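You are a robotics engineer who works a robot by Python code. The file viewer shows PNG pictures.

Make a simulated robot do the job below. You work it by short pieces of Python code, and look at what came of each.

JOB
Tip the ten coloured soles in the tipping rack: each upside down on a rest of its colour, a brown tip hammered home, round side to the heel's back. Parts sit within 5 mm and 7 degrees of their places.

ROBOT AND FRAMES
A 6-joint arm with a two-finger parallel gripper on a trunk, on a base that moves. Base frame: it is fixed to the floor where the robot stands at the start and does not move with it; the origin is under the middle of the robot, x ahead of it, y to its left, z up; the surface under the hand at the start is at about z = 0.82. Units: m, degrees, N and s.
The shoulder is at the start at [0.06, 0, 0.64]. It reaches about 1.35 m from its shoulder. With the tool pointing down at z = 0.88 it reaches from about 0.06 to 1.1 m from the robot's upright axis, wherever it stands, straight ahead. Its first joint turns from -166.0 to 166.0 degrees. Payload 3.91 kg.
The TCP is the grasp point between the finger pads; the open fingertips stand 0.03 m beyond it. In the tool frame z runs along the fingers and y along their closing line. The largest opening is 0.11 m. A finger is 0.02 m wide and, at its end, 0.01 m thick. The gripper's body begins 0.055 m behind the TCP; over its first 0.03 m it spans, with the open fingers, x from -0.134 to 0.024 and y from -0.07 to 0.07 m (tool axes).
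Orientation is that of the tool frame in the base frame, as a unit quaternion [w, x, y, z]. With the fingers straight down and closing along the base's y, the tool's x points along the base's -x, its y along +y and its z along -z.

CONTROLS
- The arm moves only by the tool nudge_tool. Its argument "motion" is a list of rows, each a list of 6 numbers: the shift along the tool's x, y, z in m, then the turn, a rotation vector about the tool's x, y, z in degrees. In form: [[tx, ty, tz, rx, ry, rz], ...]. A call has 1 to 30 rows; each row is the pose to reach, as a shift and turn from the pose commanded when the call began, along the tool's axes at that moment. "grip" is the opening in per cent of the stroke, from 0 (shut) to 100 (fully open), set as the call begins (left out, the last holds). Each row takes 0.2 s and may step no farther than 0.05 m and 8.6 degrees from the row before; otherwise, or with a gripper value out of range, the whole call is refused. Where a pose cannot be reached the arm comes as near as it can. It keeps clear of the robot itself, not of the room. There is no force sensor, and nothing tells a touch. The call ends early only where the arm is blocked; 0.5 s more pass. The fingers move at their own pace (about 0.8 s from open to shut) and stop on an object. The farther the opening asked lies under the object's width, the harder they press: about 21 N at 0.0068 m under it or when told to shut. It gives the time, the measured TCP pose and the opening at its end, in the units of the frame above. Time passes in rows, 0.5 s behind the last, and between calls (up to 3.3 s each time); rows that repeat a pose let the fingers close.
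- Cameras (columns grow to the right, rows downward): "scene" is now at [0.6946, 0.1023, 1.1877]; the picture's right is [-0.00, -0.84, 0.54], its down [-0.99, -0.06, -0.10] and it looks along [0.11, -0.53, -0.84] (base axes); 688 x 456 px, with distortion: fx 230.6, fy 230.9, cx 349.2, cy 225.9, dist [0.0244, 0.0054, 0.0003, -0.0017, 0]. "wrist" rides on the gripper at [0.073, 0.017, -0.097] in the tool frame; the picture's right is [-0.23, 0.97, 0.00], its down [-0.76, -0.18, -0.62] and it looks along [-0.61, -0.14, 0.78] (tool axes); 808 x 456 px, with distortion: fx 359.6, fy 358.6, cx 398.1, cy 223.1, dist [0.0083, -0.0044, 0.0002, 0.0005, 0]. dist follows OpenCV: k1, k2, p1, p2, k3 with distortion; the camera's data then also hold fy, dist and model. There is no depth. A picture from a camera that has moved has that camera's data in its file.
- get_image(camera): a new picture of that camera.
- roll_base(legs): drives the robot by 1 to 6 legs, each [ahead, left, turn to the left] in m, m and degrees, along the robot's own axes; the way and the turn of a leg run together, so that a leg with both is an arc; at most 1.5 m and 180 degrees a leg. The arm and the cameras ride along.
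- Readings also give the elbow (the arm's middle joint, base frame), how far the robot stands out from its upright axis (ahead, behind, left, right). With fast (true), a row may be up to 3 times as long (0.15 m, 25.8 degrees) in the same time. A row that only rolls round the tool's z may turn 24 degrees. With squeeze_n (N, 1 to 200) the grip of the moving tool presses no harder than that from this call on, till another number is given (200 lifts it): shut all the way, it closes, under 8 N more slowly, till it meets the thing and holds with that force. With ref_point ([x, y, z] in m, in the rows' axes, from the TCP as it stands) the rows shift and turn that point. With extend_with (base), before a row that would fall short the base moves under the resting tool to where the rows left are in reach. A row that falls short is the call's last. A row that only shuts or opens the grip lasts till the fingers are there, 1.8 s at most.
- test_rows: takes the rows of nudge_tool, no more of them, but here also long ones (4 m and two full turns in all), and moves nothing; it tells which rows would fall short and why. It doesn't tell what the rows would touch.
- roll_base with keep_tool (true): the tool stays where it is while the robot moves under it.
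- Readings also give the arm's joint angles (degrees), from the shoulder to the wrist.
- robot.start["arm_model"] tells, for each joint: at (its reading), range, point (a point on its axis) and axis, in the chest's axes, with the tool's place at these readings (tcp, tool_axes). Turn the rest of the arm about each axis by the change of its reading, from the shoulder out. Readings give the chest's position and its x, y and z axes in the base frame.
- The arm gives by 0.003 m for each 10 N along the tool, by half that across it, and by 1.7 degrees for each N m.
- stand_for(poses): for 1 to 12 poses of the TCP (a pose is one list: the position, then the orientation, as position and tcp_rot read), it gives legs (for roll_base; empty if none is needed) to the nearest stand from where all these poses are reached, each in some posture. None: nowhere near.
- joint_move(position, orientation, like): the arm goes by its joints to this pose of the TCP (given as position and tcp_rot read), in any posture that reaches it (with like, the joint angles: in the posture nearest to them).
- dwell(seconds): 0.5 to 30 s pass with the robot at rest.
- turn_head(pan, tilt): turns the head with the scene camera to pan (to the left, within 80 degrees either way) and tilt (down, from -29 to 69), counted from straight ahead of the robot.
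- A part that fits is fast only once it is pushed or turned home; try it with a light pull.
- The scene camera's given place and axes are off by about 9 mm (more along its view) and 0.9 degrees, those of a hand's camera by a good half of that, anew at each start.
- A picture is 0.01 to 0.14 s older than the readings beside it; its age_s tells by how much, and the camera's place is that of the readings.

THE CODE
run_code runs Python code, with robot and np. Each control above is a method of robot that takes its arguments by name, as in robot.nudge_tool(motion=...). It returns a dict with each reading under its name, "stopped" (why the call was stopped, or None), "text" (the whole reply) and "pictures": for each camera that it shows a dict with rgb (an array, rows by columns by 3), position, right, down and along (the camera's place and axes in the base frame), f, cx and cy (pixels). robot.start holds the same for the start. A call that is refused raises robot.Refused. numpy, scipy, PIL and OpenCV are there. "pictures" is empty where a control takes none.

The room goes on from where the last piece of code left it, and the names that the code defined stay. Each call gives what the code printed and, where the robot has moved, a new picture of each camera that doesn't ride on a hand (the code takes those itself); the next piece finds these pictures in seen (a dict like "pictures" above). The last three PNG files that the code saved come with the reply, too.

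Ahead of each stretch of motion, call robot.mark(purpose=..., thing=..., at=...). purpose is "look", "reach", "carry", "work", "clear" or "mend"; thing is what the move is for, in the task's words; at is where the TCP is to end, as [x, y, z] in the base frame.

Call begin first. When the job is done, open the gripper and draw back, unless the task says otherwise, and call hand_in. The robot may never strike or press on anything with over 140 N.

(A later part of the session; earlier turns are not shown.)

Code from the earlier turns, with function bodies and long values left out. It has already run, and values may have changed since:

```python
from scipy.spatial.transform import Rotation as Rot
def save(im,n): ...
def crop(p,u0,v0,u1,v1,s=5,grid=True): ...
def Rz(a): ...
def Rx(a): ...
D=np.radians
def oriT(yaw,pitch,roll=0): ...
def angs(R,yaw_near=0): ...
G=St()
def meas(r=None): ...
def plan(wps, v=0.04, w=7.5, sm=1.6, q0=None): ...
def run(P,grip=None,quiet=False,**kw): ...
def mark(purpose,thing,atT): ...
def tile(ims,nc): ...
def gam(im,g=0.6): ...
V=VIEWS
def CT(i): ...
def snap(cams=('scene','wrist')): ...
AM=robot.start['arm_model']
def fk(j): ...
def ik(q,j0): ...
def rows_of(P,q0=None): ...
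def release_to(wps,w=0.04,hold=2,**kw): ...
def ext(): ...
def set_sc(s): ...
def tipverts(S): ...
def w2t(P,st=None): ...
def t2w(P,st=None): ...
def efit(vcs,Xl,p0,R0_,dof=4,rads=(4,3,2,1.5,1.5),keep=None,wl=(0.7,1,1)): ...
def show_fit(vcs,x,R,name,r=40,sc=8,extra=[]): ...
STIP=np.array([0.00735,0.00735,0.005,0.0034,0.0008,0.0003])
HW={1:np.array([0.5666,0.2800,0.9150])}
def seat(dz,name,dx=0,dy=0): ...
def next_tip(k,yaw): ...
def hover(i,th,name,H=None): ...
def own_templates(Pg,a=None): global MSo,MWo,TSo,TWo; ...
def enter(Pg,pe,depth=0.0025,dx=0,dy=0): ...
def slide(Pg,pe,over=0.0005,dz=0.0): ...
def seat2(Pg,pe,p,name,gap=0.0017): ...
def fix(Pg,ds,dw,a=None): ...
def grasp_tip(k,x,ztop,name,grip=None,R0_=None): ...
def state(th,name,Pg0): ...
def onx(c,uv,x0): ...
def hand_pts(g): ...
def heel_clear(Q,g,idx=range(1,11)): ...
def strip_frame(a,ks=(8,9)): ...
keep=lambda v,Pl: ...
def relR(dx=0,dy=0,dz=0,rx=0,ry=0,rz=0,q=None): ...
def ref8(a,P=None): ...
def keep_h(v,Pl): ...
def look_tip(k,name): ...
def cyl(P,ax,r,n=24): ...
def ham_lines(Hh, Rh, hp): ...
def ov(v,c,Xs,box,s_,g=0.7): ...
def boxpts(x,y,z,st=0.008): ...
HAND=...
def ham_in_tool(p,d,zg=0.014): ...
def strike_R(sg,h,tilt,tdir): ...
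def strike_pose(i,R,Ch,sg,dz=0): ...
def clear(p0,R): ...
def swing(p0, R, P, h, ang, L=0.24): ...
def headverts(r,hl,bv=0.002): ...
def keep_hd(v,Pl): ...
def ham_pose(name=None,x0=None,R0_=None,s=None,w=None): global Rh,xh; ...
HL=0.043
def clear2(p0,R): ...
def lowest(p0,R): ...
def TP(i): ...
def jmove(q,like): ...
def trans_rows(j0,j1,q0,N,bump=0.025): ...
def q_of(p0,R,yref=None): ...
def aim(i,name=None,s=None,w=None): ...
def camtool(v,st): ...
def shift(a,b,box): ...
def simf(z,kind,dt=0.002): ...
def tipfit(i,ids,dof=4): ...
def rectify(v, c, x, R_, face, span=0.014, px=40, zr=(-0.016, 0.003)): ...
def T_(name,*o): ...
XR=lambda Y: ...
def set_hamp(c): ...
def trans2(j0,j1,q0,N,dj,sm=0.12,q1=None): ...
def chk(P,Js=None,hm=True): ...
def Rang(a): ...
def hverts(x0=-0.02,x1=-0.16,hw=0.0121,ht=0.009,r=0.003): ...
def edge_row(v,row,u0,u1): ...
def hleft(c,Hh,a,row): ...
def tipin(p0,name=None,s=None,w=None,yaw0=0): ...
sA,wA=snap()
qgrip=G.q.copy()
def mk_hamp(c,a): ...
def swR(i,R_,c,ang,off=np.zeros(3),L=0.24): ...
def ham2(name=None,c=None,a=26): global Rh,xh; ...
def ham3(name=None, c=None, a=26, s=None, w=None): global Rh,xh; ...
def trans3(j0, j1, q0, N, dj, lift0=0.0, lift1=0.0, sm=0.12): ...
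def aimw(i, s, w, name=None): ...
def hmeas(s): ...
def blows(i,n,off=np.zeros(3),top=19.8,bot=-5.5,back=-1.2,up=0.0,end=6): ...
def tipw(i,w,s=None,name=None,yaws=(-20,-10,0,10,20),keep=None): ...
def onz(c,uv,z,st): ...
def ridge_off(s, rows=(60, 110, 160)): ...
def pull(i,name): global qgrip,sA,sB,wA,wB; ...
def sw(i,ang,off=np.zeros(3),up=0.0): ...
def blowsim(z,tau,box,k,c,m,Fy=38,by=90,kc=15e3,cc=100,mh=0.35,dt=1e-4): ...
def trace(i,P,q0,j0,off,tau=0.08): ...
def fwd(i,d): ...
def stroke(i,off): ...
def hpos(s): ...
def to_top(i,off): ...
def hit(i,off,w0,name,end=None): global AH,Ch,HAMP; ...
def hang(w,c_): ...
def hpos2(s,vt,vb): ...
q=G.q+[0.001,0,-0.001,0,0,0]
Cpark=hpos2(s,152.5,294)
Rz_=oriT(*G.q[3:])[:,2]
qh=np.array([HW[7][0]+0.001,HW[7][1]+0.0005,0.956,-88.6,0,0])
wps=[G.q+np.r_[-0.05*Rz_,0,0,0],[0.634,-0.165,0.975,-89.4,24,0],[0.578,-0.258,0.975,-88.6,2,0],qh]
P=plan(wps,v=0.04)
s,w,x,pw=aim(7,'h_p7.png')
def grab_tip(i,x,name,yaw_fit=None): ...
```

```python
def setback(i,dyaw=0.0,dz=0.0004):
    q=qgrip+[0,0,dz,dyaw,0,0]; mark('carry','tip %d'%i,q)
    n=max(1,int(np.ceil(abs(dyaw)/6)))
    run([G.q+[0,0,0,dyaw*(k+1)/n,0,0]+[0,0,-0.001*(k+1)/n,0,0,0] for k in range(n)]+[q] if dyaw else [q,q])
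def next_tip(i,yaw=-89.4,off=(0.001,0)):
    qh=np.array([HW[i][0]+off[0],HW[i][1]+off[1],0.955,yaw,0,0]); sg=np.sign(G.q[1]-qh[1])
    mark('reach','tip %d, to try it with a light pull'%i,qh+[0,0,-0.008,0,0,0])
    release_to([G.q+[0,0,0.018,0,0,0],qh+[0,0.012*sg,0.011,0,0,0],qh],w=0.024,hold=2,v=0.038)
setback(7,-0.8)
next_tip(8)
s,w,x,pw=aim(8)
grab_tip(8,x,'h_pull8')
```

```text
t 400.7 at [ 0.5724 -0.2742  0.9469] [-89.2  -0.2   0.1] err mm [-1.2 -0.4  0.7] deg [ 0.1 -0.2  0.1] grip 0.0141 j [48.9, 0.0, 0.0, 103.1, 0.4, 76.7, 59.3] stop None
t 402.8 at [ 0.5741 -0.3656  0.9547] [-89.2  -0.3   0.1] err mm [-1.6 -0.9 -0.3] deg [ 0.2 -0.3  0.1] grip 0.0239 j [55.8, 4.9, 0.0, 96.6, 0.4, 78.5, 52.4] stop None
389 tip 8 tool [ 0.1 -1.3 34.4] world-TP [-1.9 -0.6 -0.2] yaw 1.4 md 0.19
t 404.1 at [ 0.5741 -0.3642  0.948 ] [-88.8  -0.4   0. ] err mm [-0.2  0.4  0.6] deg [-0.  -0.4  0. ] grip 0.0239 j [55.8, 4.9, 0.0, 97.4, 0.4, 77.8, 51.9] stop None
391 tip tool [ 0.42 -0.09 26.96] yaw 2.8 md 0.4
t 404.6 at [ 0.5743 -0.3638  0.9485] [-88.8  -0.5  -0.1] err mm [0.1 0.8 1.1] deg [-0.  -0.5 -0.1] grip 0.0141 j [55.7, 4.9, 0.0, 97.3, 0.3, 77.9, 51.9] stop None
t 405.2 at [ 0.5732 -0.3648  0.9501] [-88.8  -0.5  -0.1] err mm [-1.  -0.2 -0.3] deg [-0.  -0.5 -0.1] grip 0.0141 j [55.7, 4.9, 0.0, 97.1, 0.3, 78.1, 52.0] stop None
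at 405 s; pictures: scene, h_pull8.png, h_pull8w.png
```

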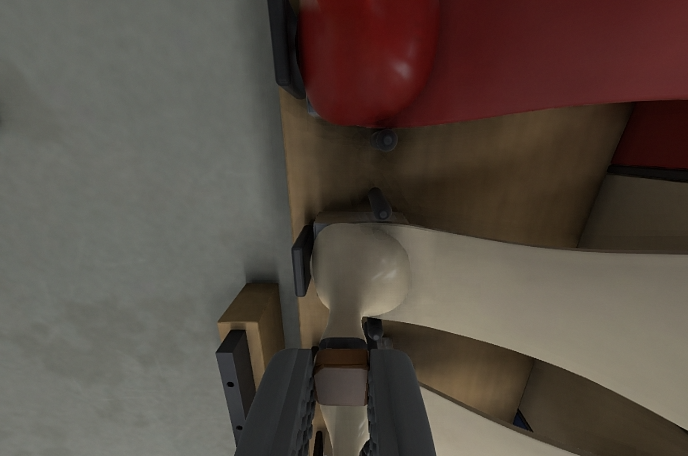

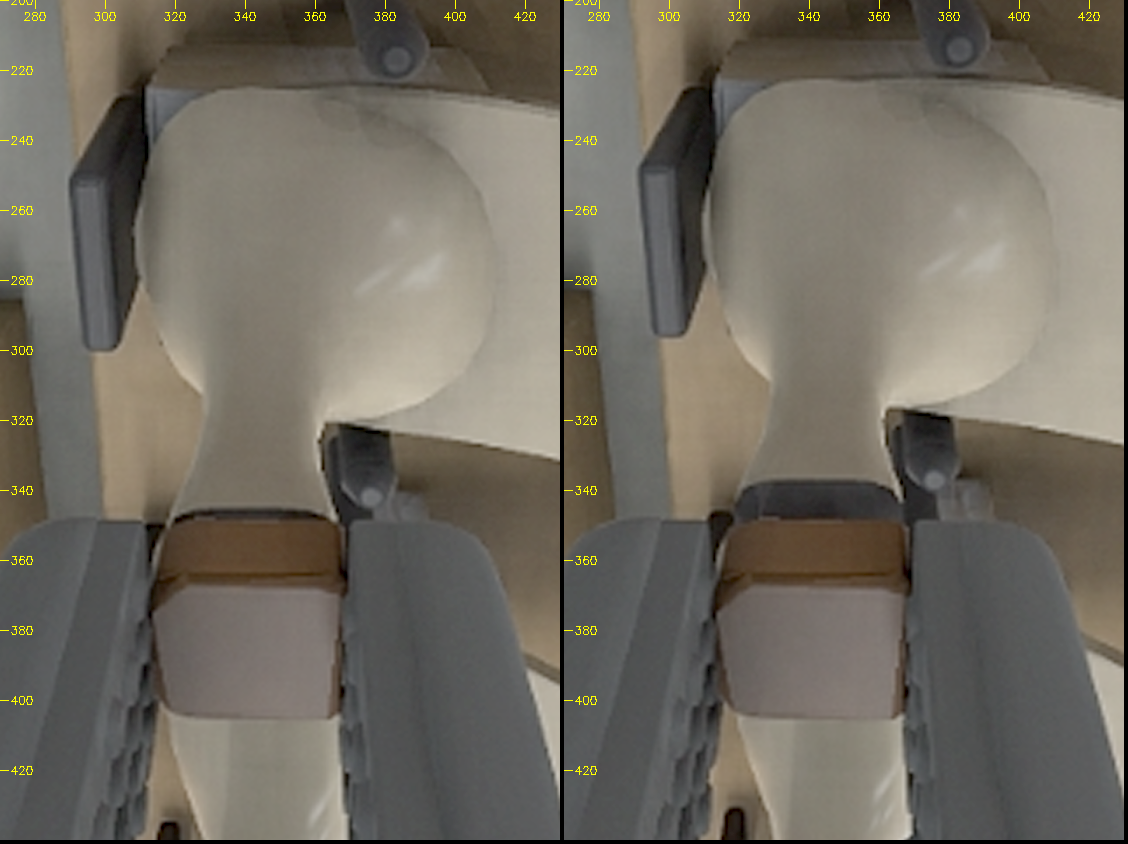

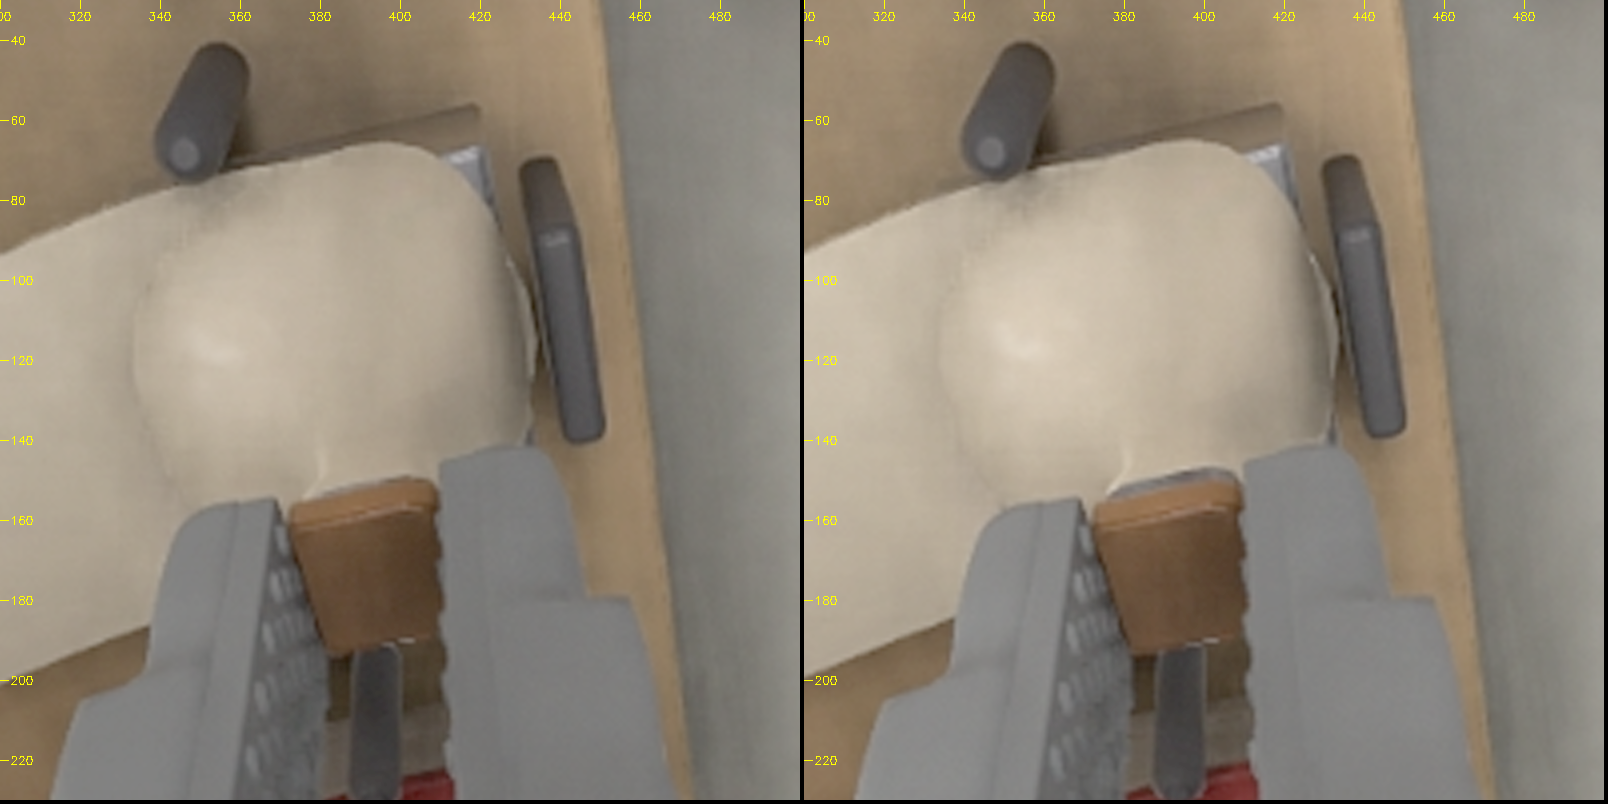

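```python
print([ (i,np.round(V[i]['q'][:3],3).tolist(),V[i]['grip']) for i in range(231,239,2)],sA['id'])
save(tile([gam(crop(V[i],280,205,420,430,3.4),0.6) for i in (237,391,393,395)],4),'h_cmp8.png')
save(tile([gam(crop(V[i],310,290,380,370,8),0.6) for i in (243,253,235)],3),'h_heeltop.png')
save(tile([gam(crop(V[i],280,205,420,430,3.4),0.6) for i in (259,297,341,383)],4),'h_cmp10.png')
```

```text
[(231, [0.636, -0.226, 0.905], 0.0258), (233, [0.575, -0.366, 0.965], 0.014), (235, [0.576, -0.366, 0.955], 0.014), (237, [0.576, -0.366, 0.945], 0.014)] 393
at 405 s; pictures: h_cmp8.png, h_heeltop.png, h_cmp10.png
```

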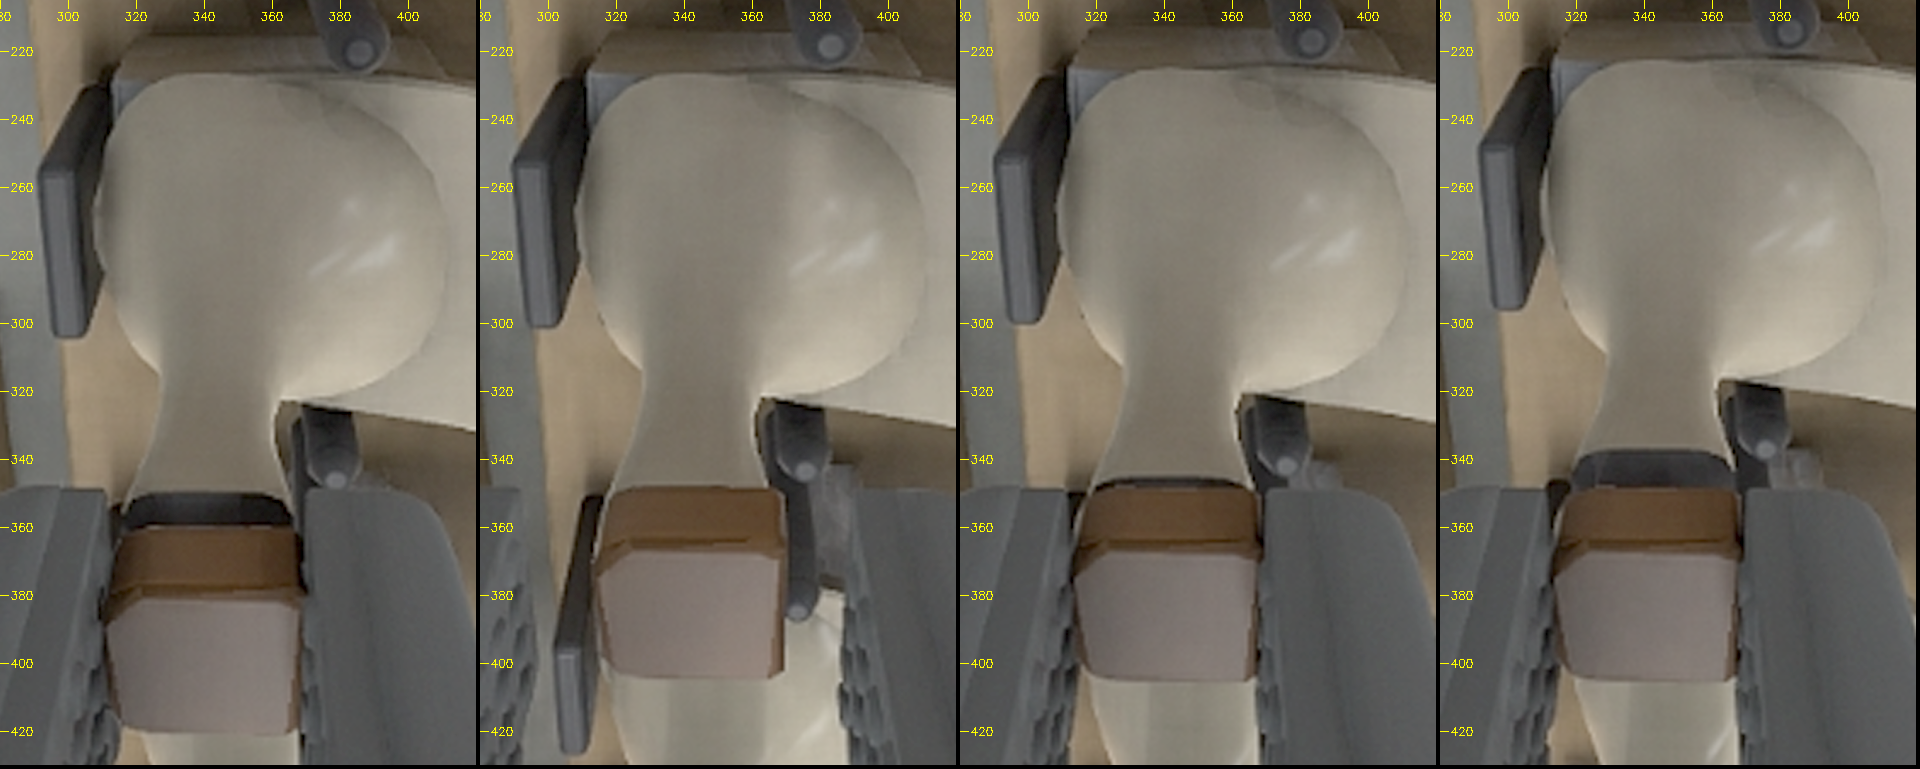

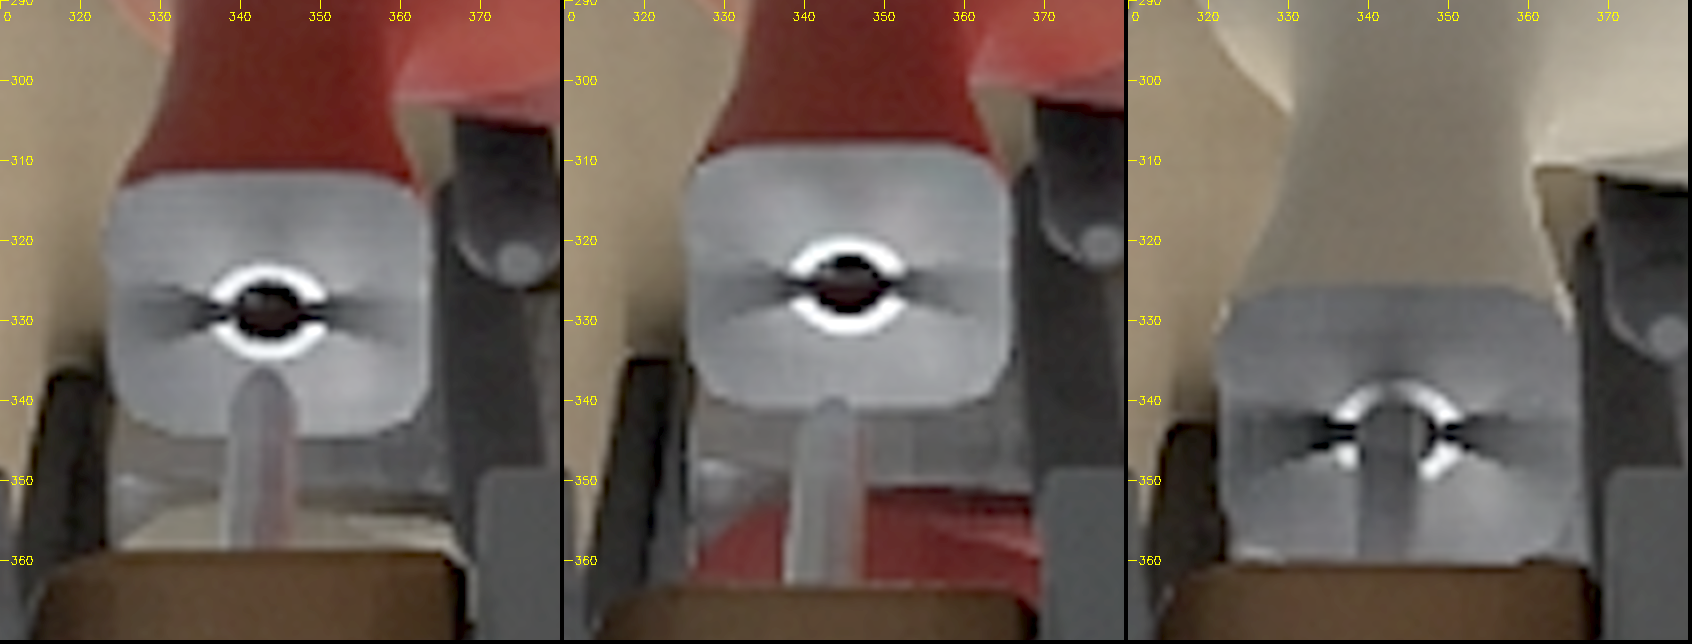

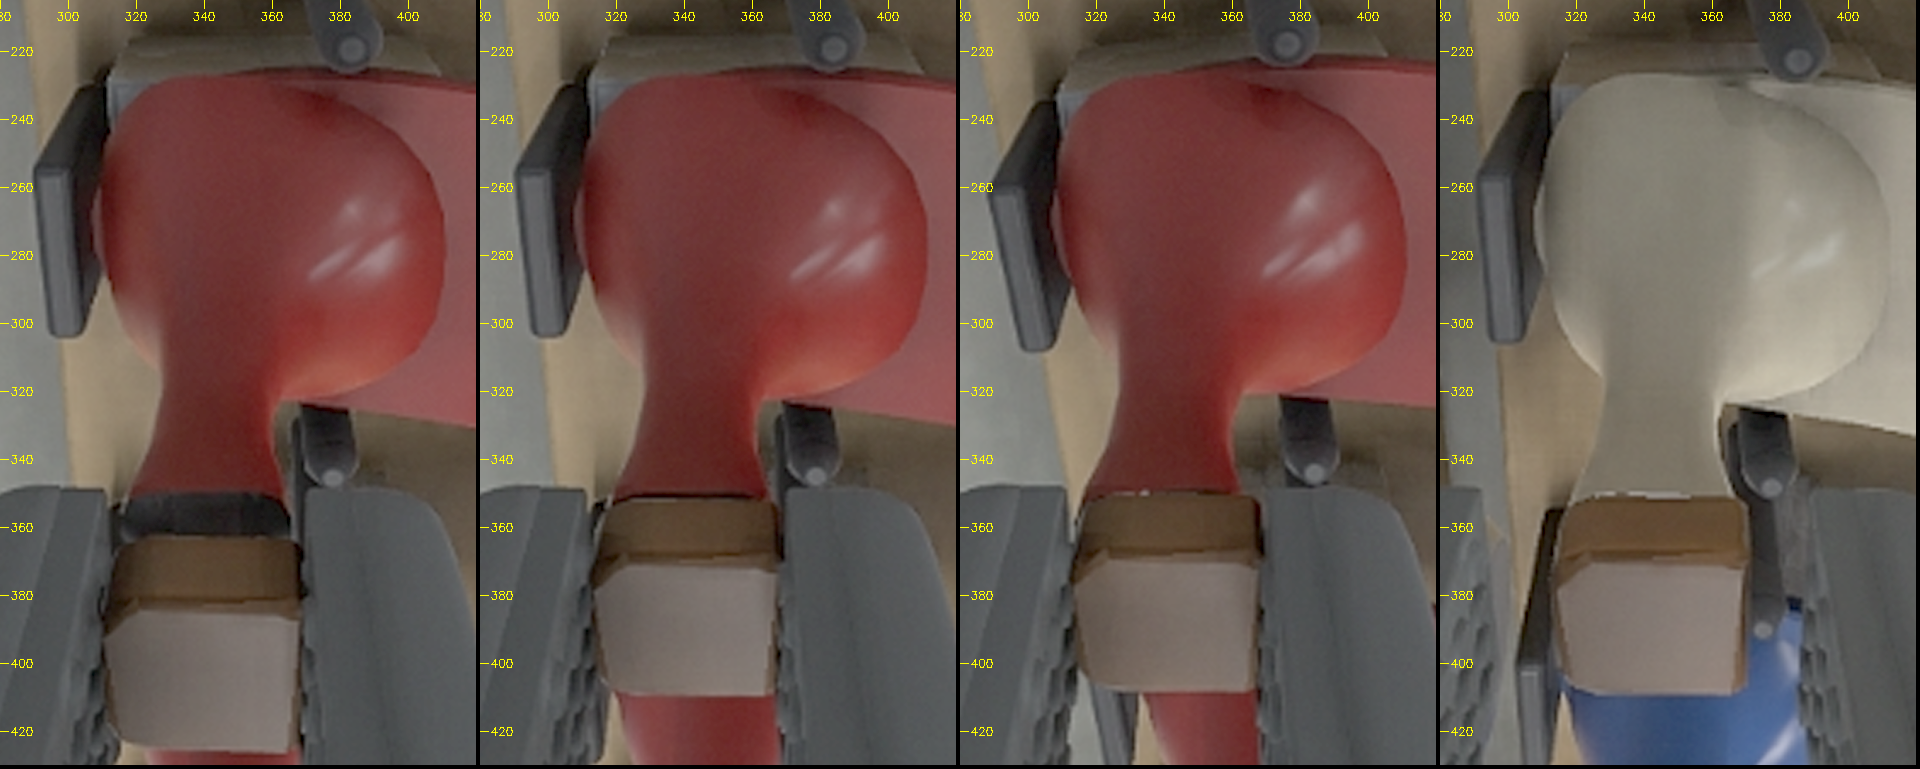

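```python
setback(8,-0.6,dz=0.0)
qh=np.array([HW[10][0]+0.0005,HW[10][1]-0.002,0.955,-107.3,0,0])
mark('mend','tip 10',qh+[0,0,-0.008,0,0,0])
release_to([G.q+[0,0,0.02,0,0,0],qh+[0,0.015,0.013,1,0,0],qh],w=0.026,hold=2,v=0.04)
s,w=snap(); set_sc(s); tp,tR=meas(); vcs=[(s,CT(s)),(w,CT(w))]
x,R_,md,ob=efit(vcs,tipverts(STIP),w2t(TP(10)+[0,-0.001,0]),tR.T@Rz(D(-17.5)),dof=4,rads=(8,6,4,3,2,1.5)); print(np.round(x[:3]*1e3,1),x[3]-17.5,md)
show_fit(vcs,x,R_,'h_p10d.png',r=45,sc=8)
```

```text
t 406.0 at [ 0.5741 -0.3633  0.9476] [-89.4   0.2  -0.1] err mm [-0.1  1.3  0.2] deg [ 0.   0.2 -0.1] grip 0.0141 j [55.6, 4.8, 0.0, 97.5, -0.1, 77.6, 52.7] stop None
t 408.5 at [ 0.5739 -0.5506  0.9552] [-107.    -0.1   -0.1] err mm [-3.7 -1.4  0.2] deg [ 0.3 -0.1 -0.1] grip 0.026 j [66.8, 17.0, 0.0, 80.8, 0.1, 82.1, 59.3] stop None
[ 1.5 -0.2 34.6] -16.334889630955836 0.19705941736736443
at 409 s; pictures: scene, h_p10d.png
```

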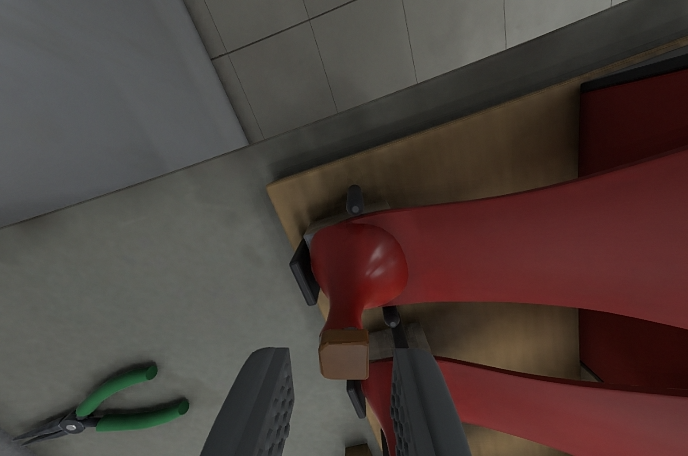

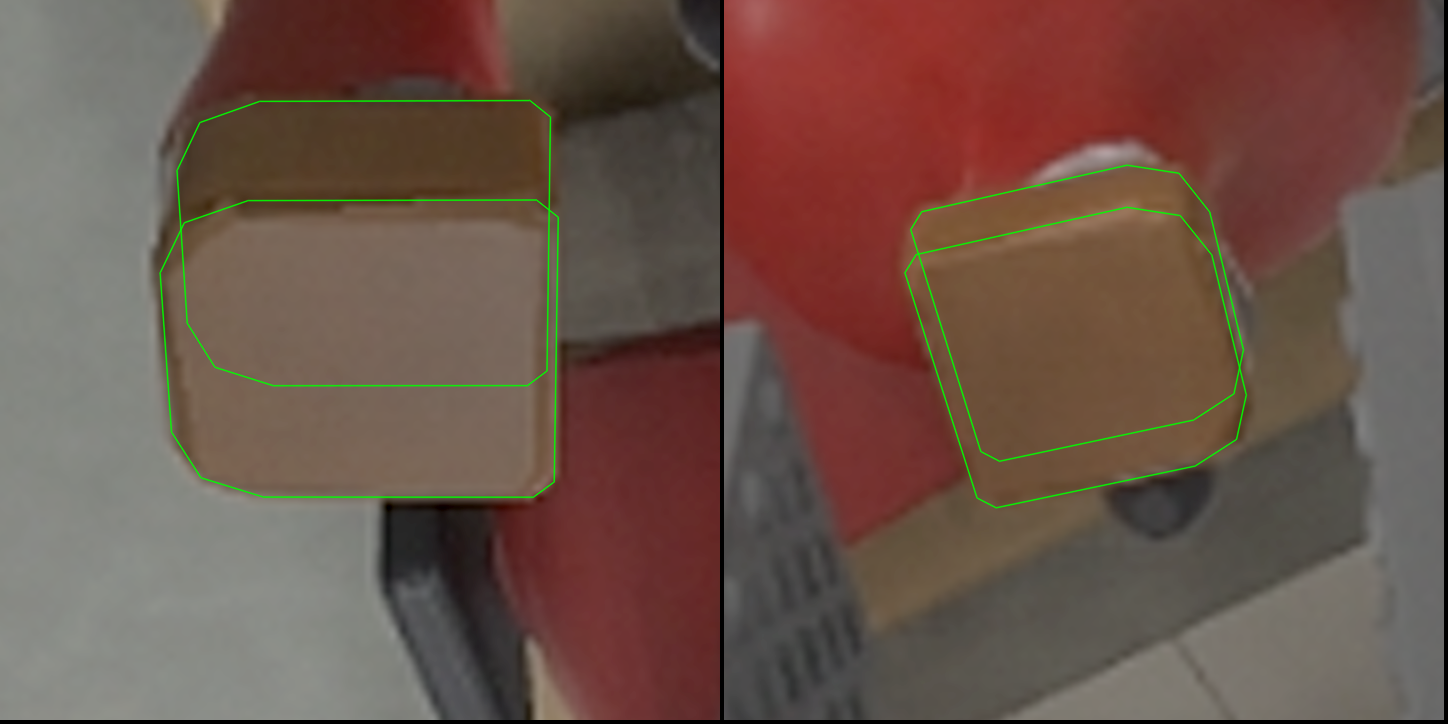

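```python
grab_tip(10,x,'h_pull10e',yaw_fit=-16.8)
```

```text
t 409.7 at [ 0.5763 -0.5468  0.9478] [-107.    -0.1   -0.1] err mm [-1.4  0.9  0.6] deg [ 0.1 -0.1 -0.1] grip 0.0241 j [66.5, 17.0, 0.0, 81.7, 0.0, 81.3, 59.6] stop None
399 tip tool [-1.41 -0.92 26.69] yaw -16.6 md 0.31
t 410.2 at [ 0.5765 -0.5472  0.9464] [-107.    -0.1   -0.1] err mm [-0.4  0.2 -0.7] deg [ 0.1 -0.1 -0.1] grip 0.0241 j [66.6, 17.0, 0.0, 81.8, 0.0, 81.2, 59.5] stop None
401 tip tool [-1.18 -0.15 26.1 ] yaw -17.4 md 0.26
t 410.8 at [ 0.575  -0.5467  0.9479] [-107.    -0.    -0.3] err mm [-1.9  0.8  0.8] deg [ 0.1 -0.  -0.3] grip 0.014 j [66.6, 17.0, 0.0, 81.8, 0.0, 81.3, 59.5] stop None
t 411.4 at [ 0.5766 -0.5482  0.9499] [-107.    -0.    -0.3] err mm [-0.3 -0.8 -0.2] deg [ 0.1 -0.  -0.3] grip 0.014 j [66.6, 17.0, 0.0, 81.5, 0.0, 81.6, 59.5] stop None
at 411 s; pictures: scene, h_pull10e.png, h_pull10ew.png
```

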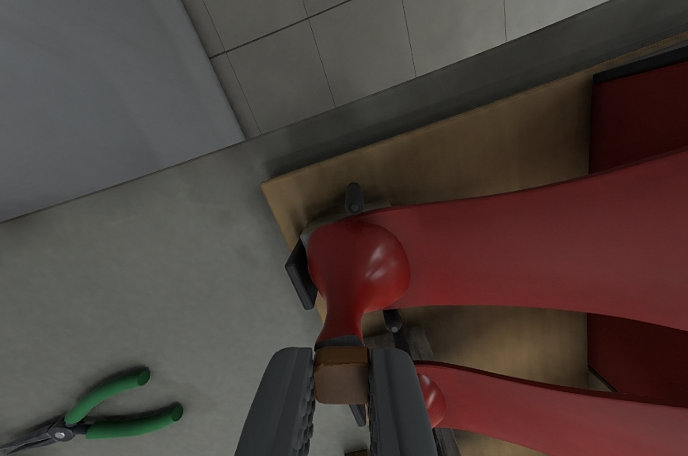

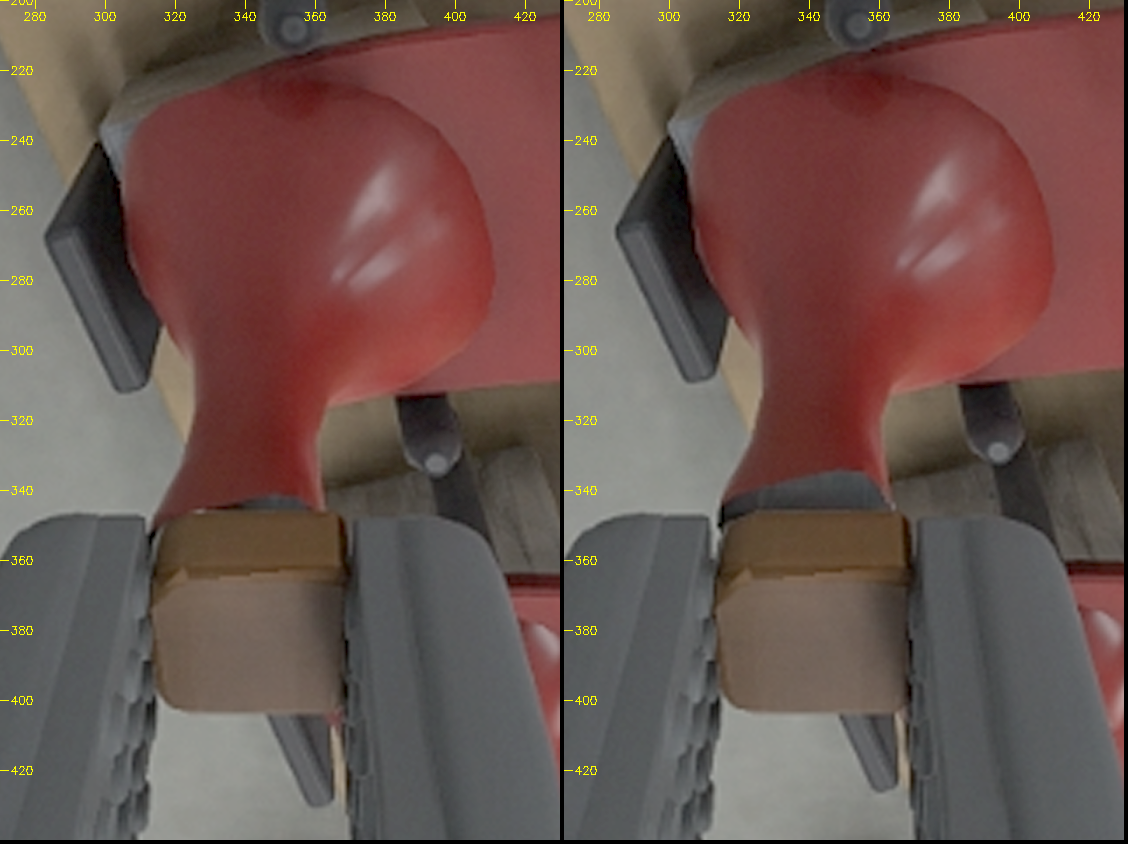

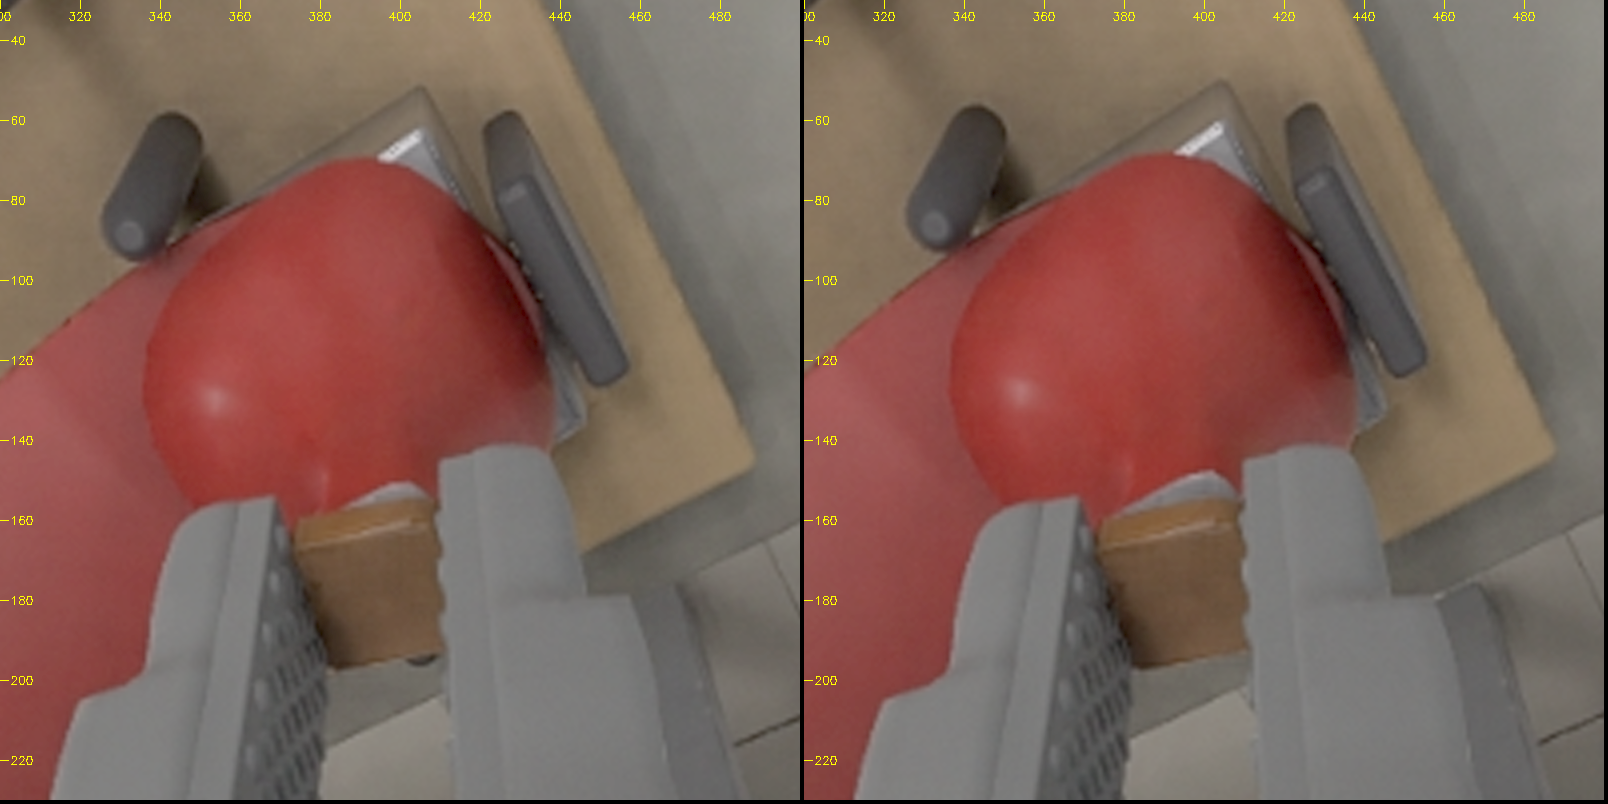

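```python
q=qgrip+[-0.0004,0,0.0004,17.7,0,0]; mark('mend','tip 10',q)
run([G.q+[-0.0001,0,0,6,0,0],G.q+[-0.0003,0,-0.0005,13,0,0],G.q+[-0.0004,0,-0.0015,17.7,0,0],q])
s,w=snap(); set_sc(s)
save(tile([gam(crop(s,270,200,430,440,3.5),0.6),gam(crop(w,300,30,500,230,4.2),0.6)],2),'h_sq10.png')
```

```text
t 412.6 at [ 0.5756 -0.5468  0.9463] [-89.4  -0.2  -0.1] err mm [-0.9  0.6 -1.2] deg [ 0.  -0.2 -0.1] grip 0.014 j [66.6, 16.9, 0.0, 81.9, 0.1, 81.2, 41.8] stop None
at 413 s; pictures: scene, h_sq10.png
```

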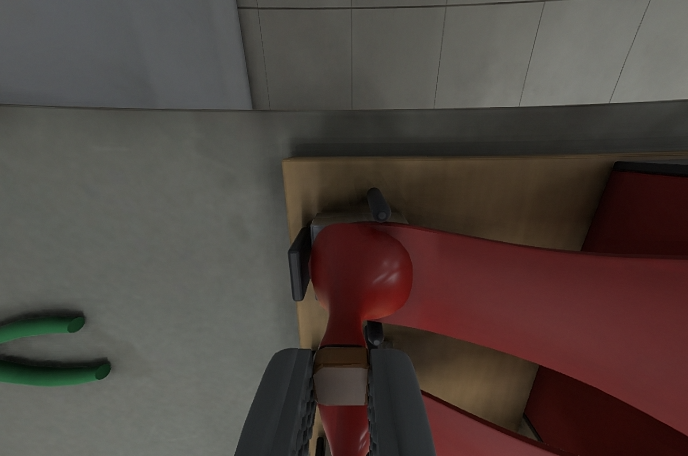

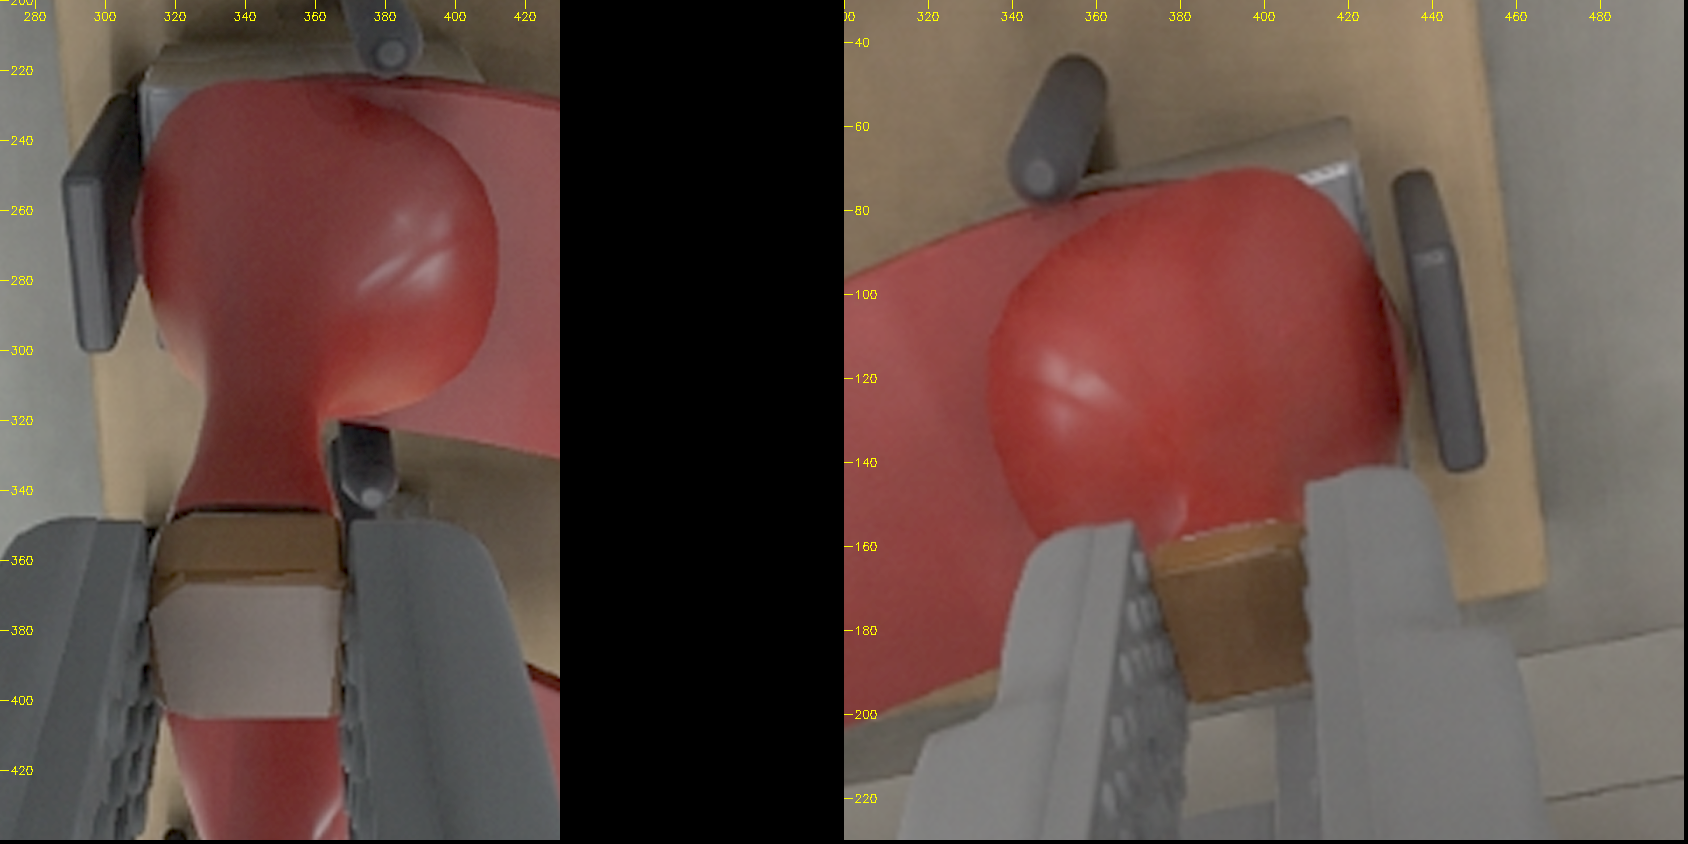

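```python
def jac(j,pt_tool=np.zeros(3)):
    p0,R0_=fk(j); P0=p0+R0_@pt_tool; J_=np.zeros((6,7))
    for k in (0,1,3,4,5,6):
        jj=np.array(j,float); jj[k]+=0.01; p,R_=fk(jj); J_[:3,k]=(p+R_@pt_tool-P0)/D(0.01); J_[3:,k]=Rot.from_matrix(R_@R0_.T).as_rotvec()/D(0.01)
    return J_
qT=V[319]['q']; qP=V[321]['q']; print(qT,qP)
jT=np.array([59.45,-9.55,0,127.15,-3.05,-35.4,95.05]); jP=np.array([59.1,-5.4,0,123.5,-7.2,-13.8,97.6])
iT,_=ik(qT,jT); iP,_=ik(qP,jP); print(np.round(iT,2),np.round(iP,2)); dj=(jP-iP)-(jT-iT); print('defl',np.round(dj,2))
print('fk of readings',np.round(q_of(*fk(jP))-qP,4),np.round(q_of(*fk(jT))-qT,4))
print('torque per N',np.round(jac(jP,np.array([-0.037,-0.043,0.03])).T@[0,0,1,0,0,0],3))
jh=np.array(AM['at']); Jh=jac(jh); print(np.round(Jh,3))
j7=np.array([48.7,0.2,0,102.9,0.1,77,59]); print(np.round(jac(j7,np.array([0,0,0.03])),3))
```

```text
[   0.5629   -0.4028    1.0452 -128.29     -2.0247   98.0125] [   0.5905   -0.423     0.9544 -129.1385   -1.9655   73.9978]
[ 59.46  -9.2    0.   127.15  -3.19 -36.01  94.88] [ 59.14  -5.01  -0.   123.84  -6.75 -12.93  98.19]
defl [-0.03 -0.05  0.   -0.34 -0.58 -1.48 -0.76]
fk of readings [0.0009 0.0008 0.0119 0.5438 0.9516 1.5948] [-0.0018  0.0012  0.0019 -0.0655 -0.2778 -0.2553]
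torque per N [-0.    -0.713  0.    -0.722 -0.026 -0.214 -0.035]
[[ 0.313  0.408  0.    -0.074 -0.119 -0.166  0.   ]
 [-0.432  0.295  0.    -0.053  0.165 -0.12   0.   ]
 [ 0.    -0.533  0.    -0.538  0.    -0.001  0.   ]
 [ 0.    -0.587  0.    -0.587  0.804 -0.587  0.002]
 [-0.     0.81   0.     0.81   0.582  0.81   0.002]
 [-1.    -0.     0.    -0.     0.124  0.001 -1.   ]]
[[-0.293  0.242  0.    -0.273  0.114 -0.204  0.   ]
 [-0.514 -0.138  0.     0.156  0.199  0.117 -0.   ]
 [ 0.    -0.591  0.    -0.543  0.     0.    -0.   ]
 [-0.     0.495  0.     0.495  0.846  0.496 -0.001]
 [-0.     0.869  0.     0.869 -0.483  0.868  0.002]
 [-1.    -0.     0.    -0.    -0.227  0.002 -1.   ]]
at 413 s; pictures: none, as the robot has not moved
```

```python
Hc=np.array([0.6373,-0.2275,0.8901]); RD=oriT(0.6,-30,0); aD=np.array([np.cos(D(30)),0,np.sin(D(30))])
SD_=0.0325; ZD=0.012; CD=np.array([0,0,ZD])+SD_*aD
qD=np.r_[Hc-RD@CD,0.6,-30,0]; qDh=qD.copy(); qDh[:3]-=RD[:,2]*0.045
print(qD,np.round(ik(qD,[40,15,0,88,0,100,-20])[0]),np.round(ik(qDh,[40,15,0,88,0,100,-20])[0]))
HAND0={k:v.copy() for k,v in HAND.items()}
def low(q,extra={}): R_=oriT(*q[3:]); return {k:round(float((v@R_.T+q[:3])[:,2].min()),3) for k,v in {**HAND,**extra}.items()}
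def maxx(q): R_=oriT(*q[3:]); return round(float(max((v@R_.T+q[:3])[:,0].max() for v in HAND.values())),3)
print(low(qD),{k:round(v*1e3) for k,v in clear(qD[:3],RD).items()})
TS=7.6
for Xs_,Ys_,yw in [(0.85,-0.2275,0.6),(0.84,-0.26,0.6)]:
    Rst=Rx(-D(TS))@oriT(yw,60,0); Hs=np.array([Xs_,Ys_,0.82+0.0425*np.cos(D(TS))+0.0145*np.sin(D(TS))]); qS=q_of(Hs-Rst@CD,Rst)
    print(np.round(qS,3),np.round(ik(qS,[35,0,0,110,-50,20,40])[0]),low(qS),maxx(qS),{k:round(v*1e3) for k,v in clear(qS[:3],Rst).items()})
    RC=oriT(-89.4,TS,0); qC=np.r_[Hs-RC@np.array([0,0,-0.008]),-89.4,TS,0]; print(np.round(qC,3),np.round(ik(qC,[35,20,0,90,0,80,70])[0]),low(qC),maxx(qC))
wps=[G.q+[0,0,0.03,0,0,0],[0.62,-0.44,0.99,-65,-6,0],[0.69,-0.26,0.975,-5,-27,0],qDh+[0.004,0,0.008,0,0,0],qDh]
P=plan(wps,v=0.042); chk(P,hm=False); print(robot.test_rows(motion=rows_of(P))['text'][:300])
```

```text
[  0.6758  -0.2271   0.9005   0.6    -30.       0.    ] [ 38.  18.   0.  89. -10. 102. -19.] [ 37.  19.   0.  83. -10. 107. -19.]
{'fing': 0.87, 'body': 0.936, 'neck': 0.953, 'wrist': 1.014, 'head': 0.867, 'wcam': 0.991} {'fing': 8, 'body': 91, 'neck': 114, 'wrist': 91, 'head': 74, 'wcam': 108}
[  0.84   -0.223   0.902  13.467  59.062 -14.906] [  40.    9.    0.  108. -102.  -15.   85.] {'fing': 0.875, 'body': 0.901, 'neck': 0.908, 'wrist': 0.94, 'head': 0.94, 'wcam': 0.845} 0.873 {'fing': 62, 'body': 116, 'neck': 84, 'wrist': 56, 'head': 60, 'wcam': 25}
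[  0.85   -0.229   0.856 -89.4     7.6     0.   ] [35. 24. -0. 82. -8. 72. 76.] {'fing': 0.825, 'body': 0.907, 'neck': 0.929, 'wrist': 0.996, 'head': 0.87, 'wcam': 0.92} 0.914
[  0.83   -0.255   0.902  13.467  59.062 -14.906] [  43.   10.    0.  108. -102.  -18.   83.] {'fing': 0.875, 'body': 0.901, 'neck': 0.908, 'wrist': 0.94, 'head': 0.94, 'wcam': 0.845} 0.863 {'fing': 72, 'body': 106, 'neck': 78, 'wrist': 49, 'head': 70, 'wcam': 15}
[  0.84   -0.261   0.856 -89.4     7.6     0.   ] [37. 24.  0. 82. -8. 72. 74.] {'fing': 0.825, 'body': 0.907, 'neck': 0.929, 'wrist': 0.996, 'head': 0.87, 'wcam': 0.92} 0.904
[  0.577  -0.547   0.959 -89.222  -0.044   0.   ] fing 8 step 12 0.2 
[  0.583  -0.532   0.977 -85.998  -0.837   0.   ] fing 26 step 24 3.3 
[  0.594  -0.503   0.983 -79.372  -2.466   0.   ] fing 39 step 32 6.8 
[  0.607  -0.472   0.986 -72.353  -4.192   0.   ] fing 37 step 34 7.2 
[  0.619  -0.444   0.989 -65.372  -6.047   0.   ] fing 39 step 31 7.2 
[  0.628  -0.421   0.988 -58.502  -8.274   0.   ] fing 45 step 25 7.2 
[  0.636  -0.4     0.987 -51.68  -10.662   0.   ] fing 55 step 22 7.2 
[  0.644  -0.38    0.985 -44.857 -13.05    0.   ] fing 50 step 22 7.2 
[  0.651  -0.359   0.983 -38.035 -15.438   0.   ] fing 53 step 22 7.2 
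[  0.659  -0.339   0.982 -31.212 -17.826   0.   ] fing 59 step 22 7.2 
[  0.667  -0.318   0.98  -24.39  -20.214   0.   ] fing 69 step 22 7.2 
[  0.675  -0.298   0.978 -17.567 -22.601   0.   ] fing 73 step 22 7.2 
[  0.683  -0.277   0.976 -10.745 -24.989   0.   ] fing 75 step 22 7.2 
[  0.692  -0.254   0.968  -4.458 -27.475   0.   ] fing 72 step 26 6.8 
[  0.698  -0.233   0.949  -0.377 -29.477   0.   ] fing 59 step 29 4.5 
[  0.698  -0.227   0.939   0.6   -30.      0.   ] fing 52 step 11 1.1 
every row is in reach
at 413 s; pictures: scene
```

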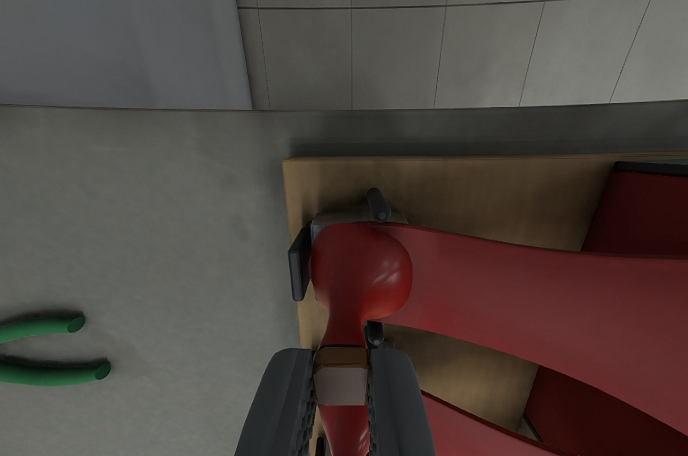

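```python
mark('reach','hammer',qD)
release_to(wps,w=0.043,hold=2,v=0.042)
def RhD(beta=30):
    a=np.array([np.cos(D(beta)),0,np.sin(D(beta))]); x_=np.array([0,-1.,0]); return np.c_[x_,-a,np.cross(x_,-a)]
s,w=snap(); set_sc(s); vcs=[(s,CT(s)),(w,CT(w))]
xh,Rh,md,ob=efit(vcs,headverts(0.0145,HL,0.003),w2t(Hc),RhD(),dof=3,rads=(8,6,4,3,2,1.5)); print(np.round(xh*1e3,1),np.round((CD+[0,0,0.045])*1e3,1),md,np.round(t2w(xh),4))
Xs=ham_lines(xh,Rh,(0.0145,0.040,0.1,0.0122,0.009))
save(ov(s,CT(s),Xs,(100,100,600,456),2.5),'h_D1.png'); save(ov(w,CT(w),Xs,(200,0,700,300),2.5),'h_D1w.png')
```

```text
t 416.9 at [ 0.6969 -0.2274  0.941 ] [  0.9 -30.2   0.1] err mm [-1.4 -0.5  1.5] deg [ 0.3 -0.2  0.1] grip 0.0431 j [37.3, 18.6, 0.0, 83.1, -9.8, 106.6, -19.6] stop None
[28.   1.6 74. ] [28.1  0.  73.2] 0.2104294141342534 [ 0.6355 -0.2266  0.8911]
at 417 s; pictures: scene, h_D1.png, h_D1w.png
```

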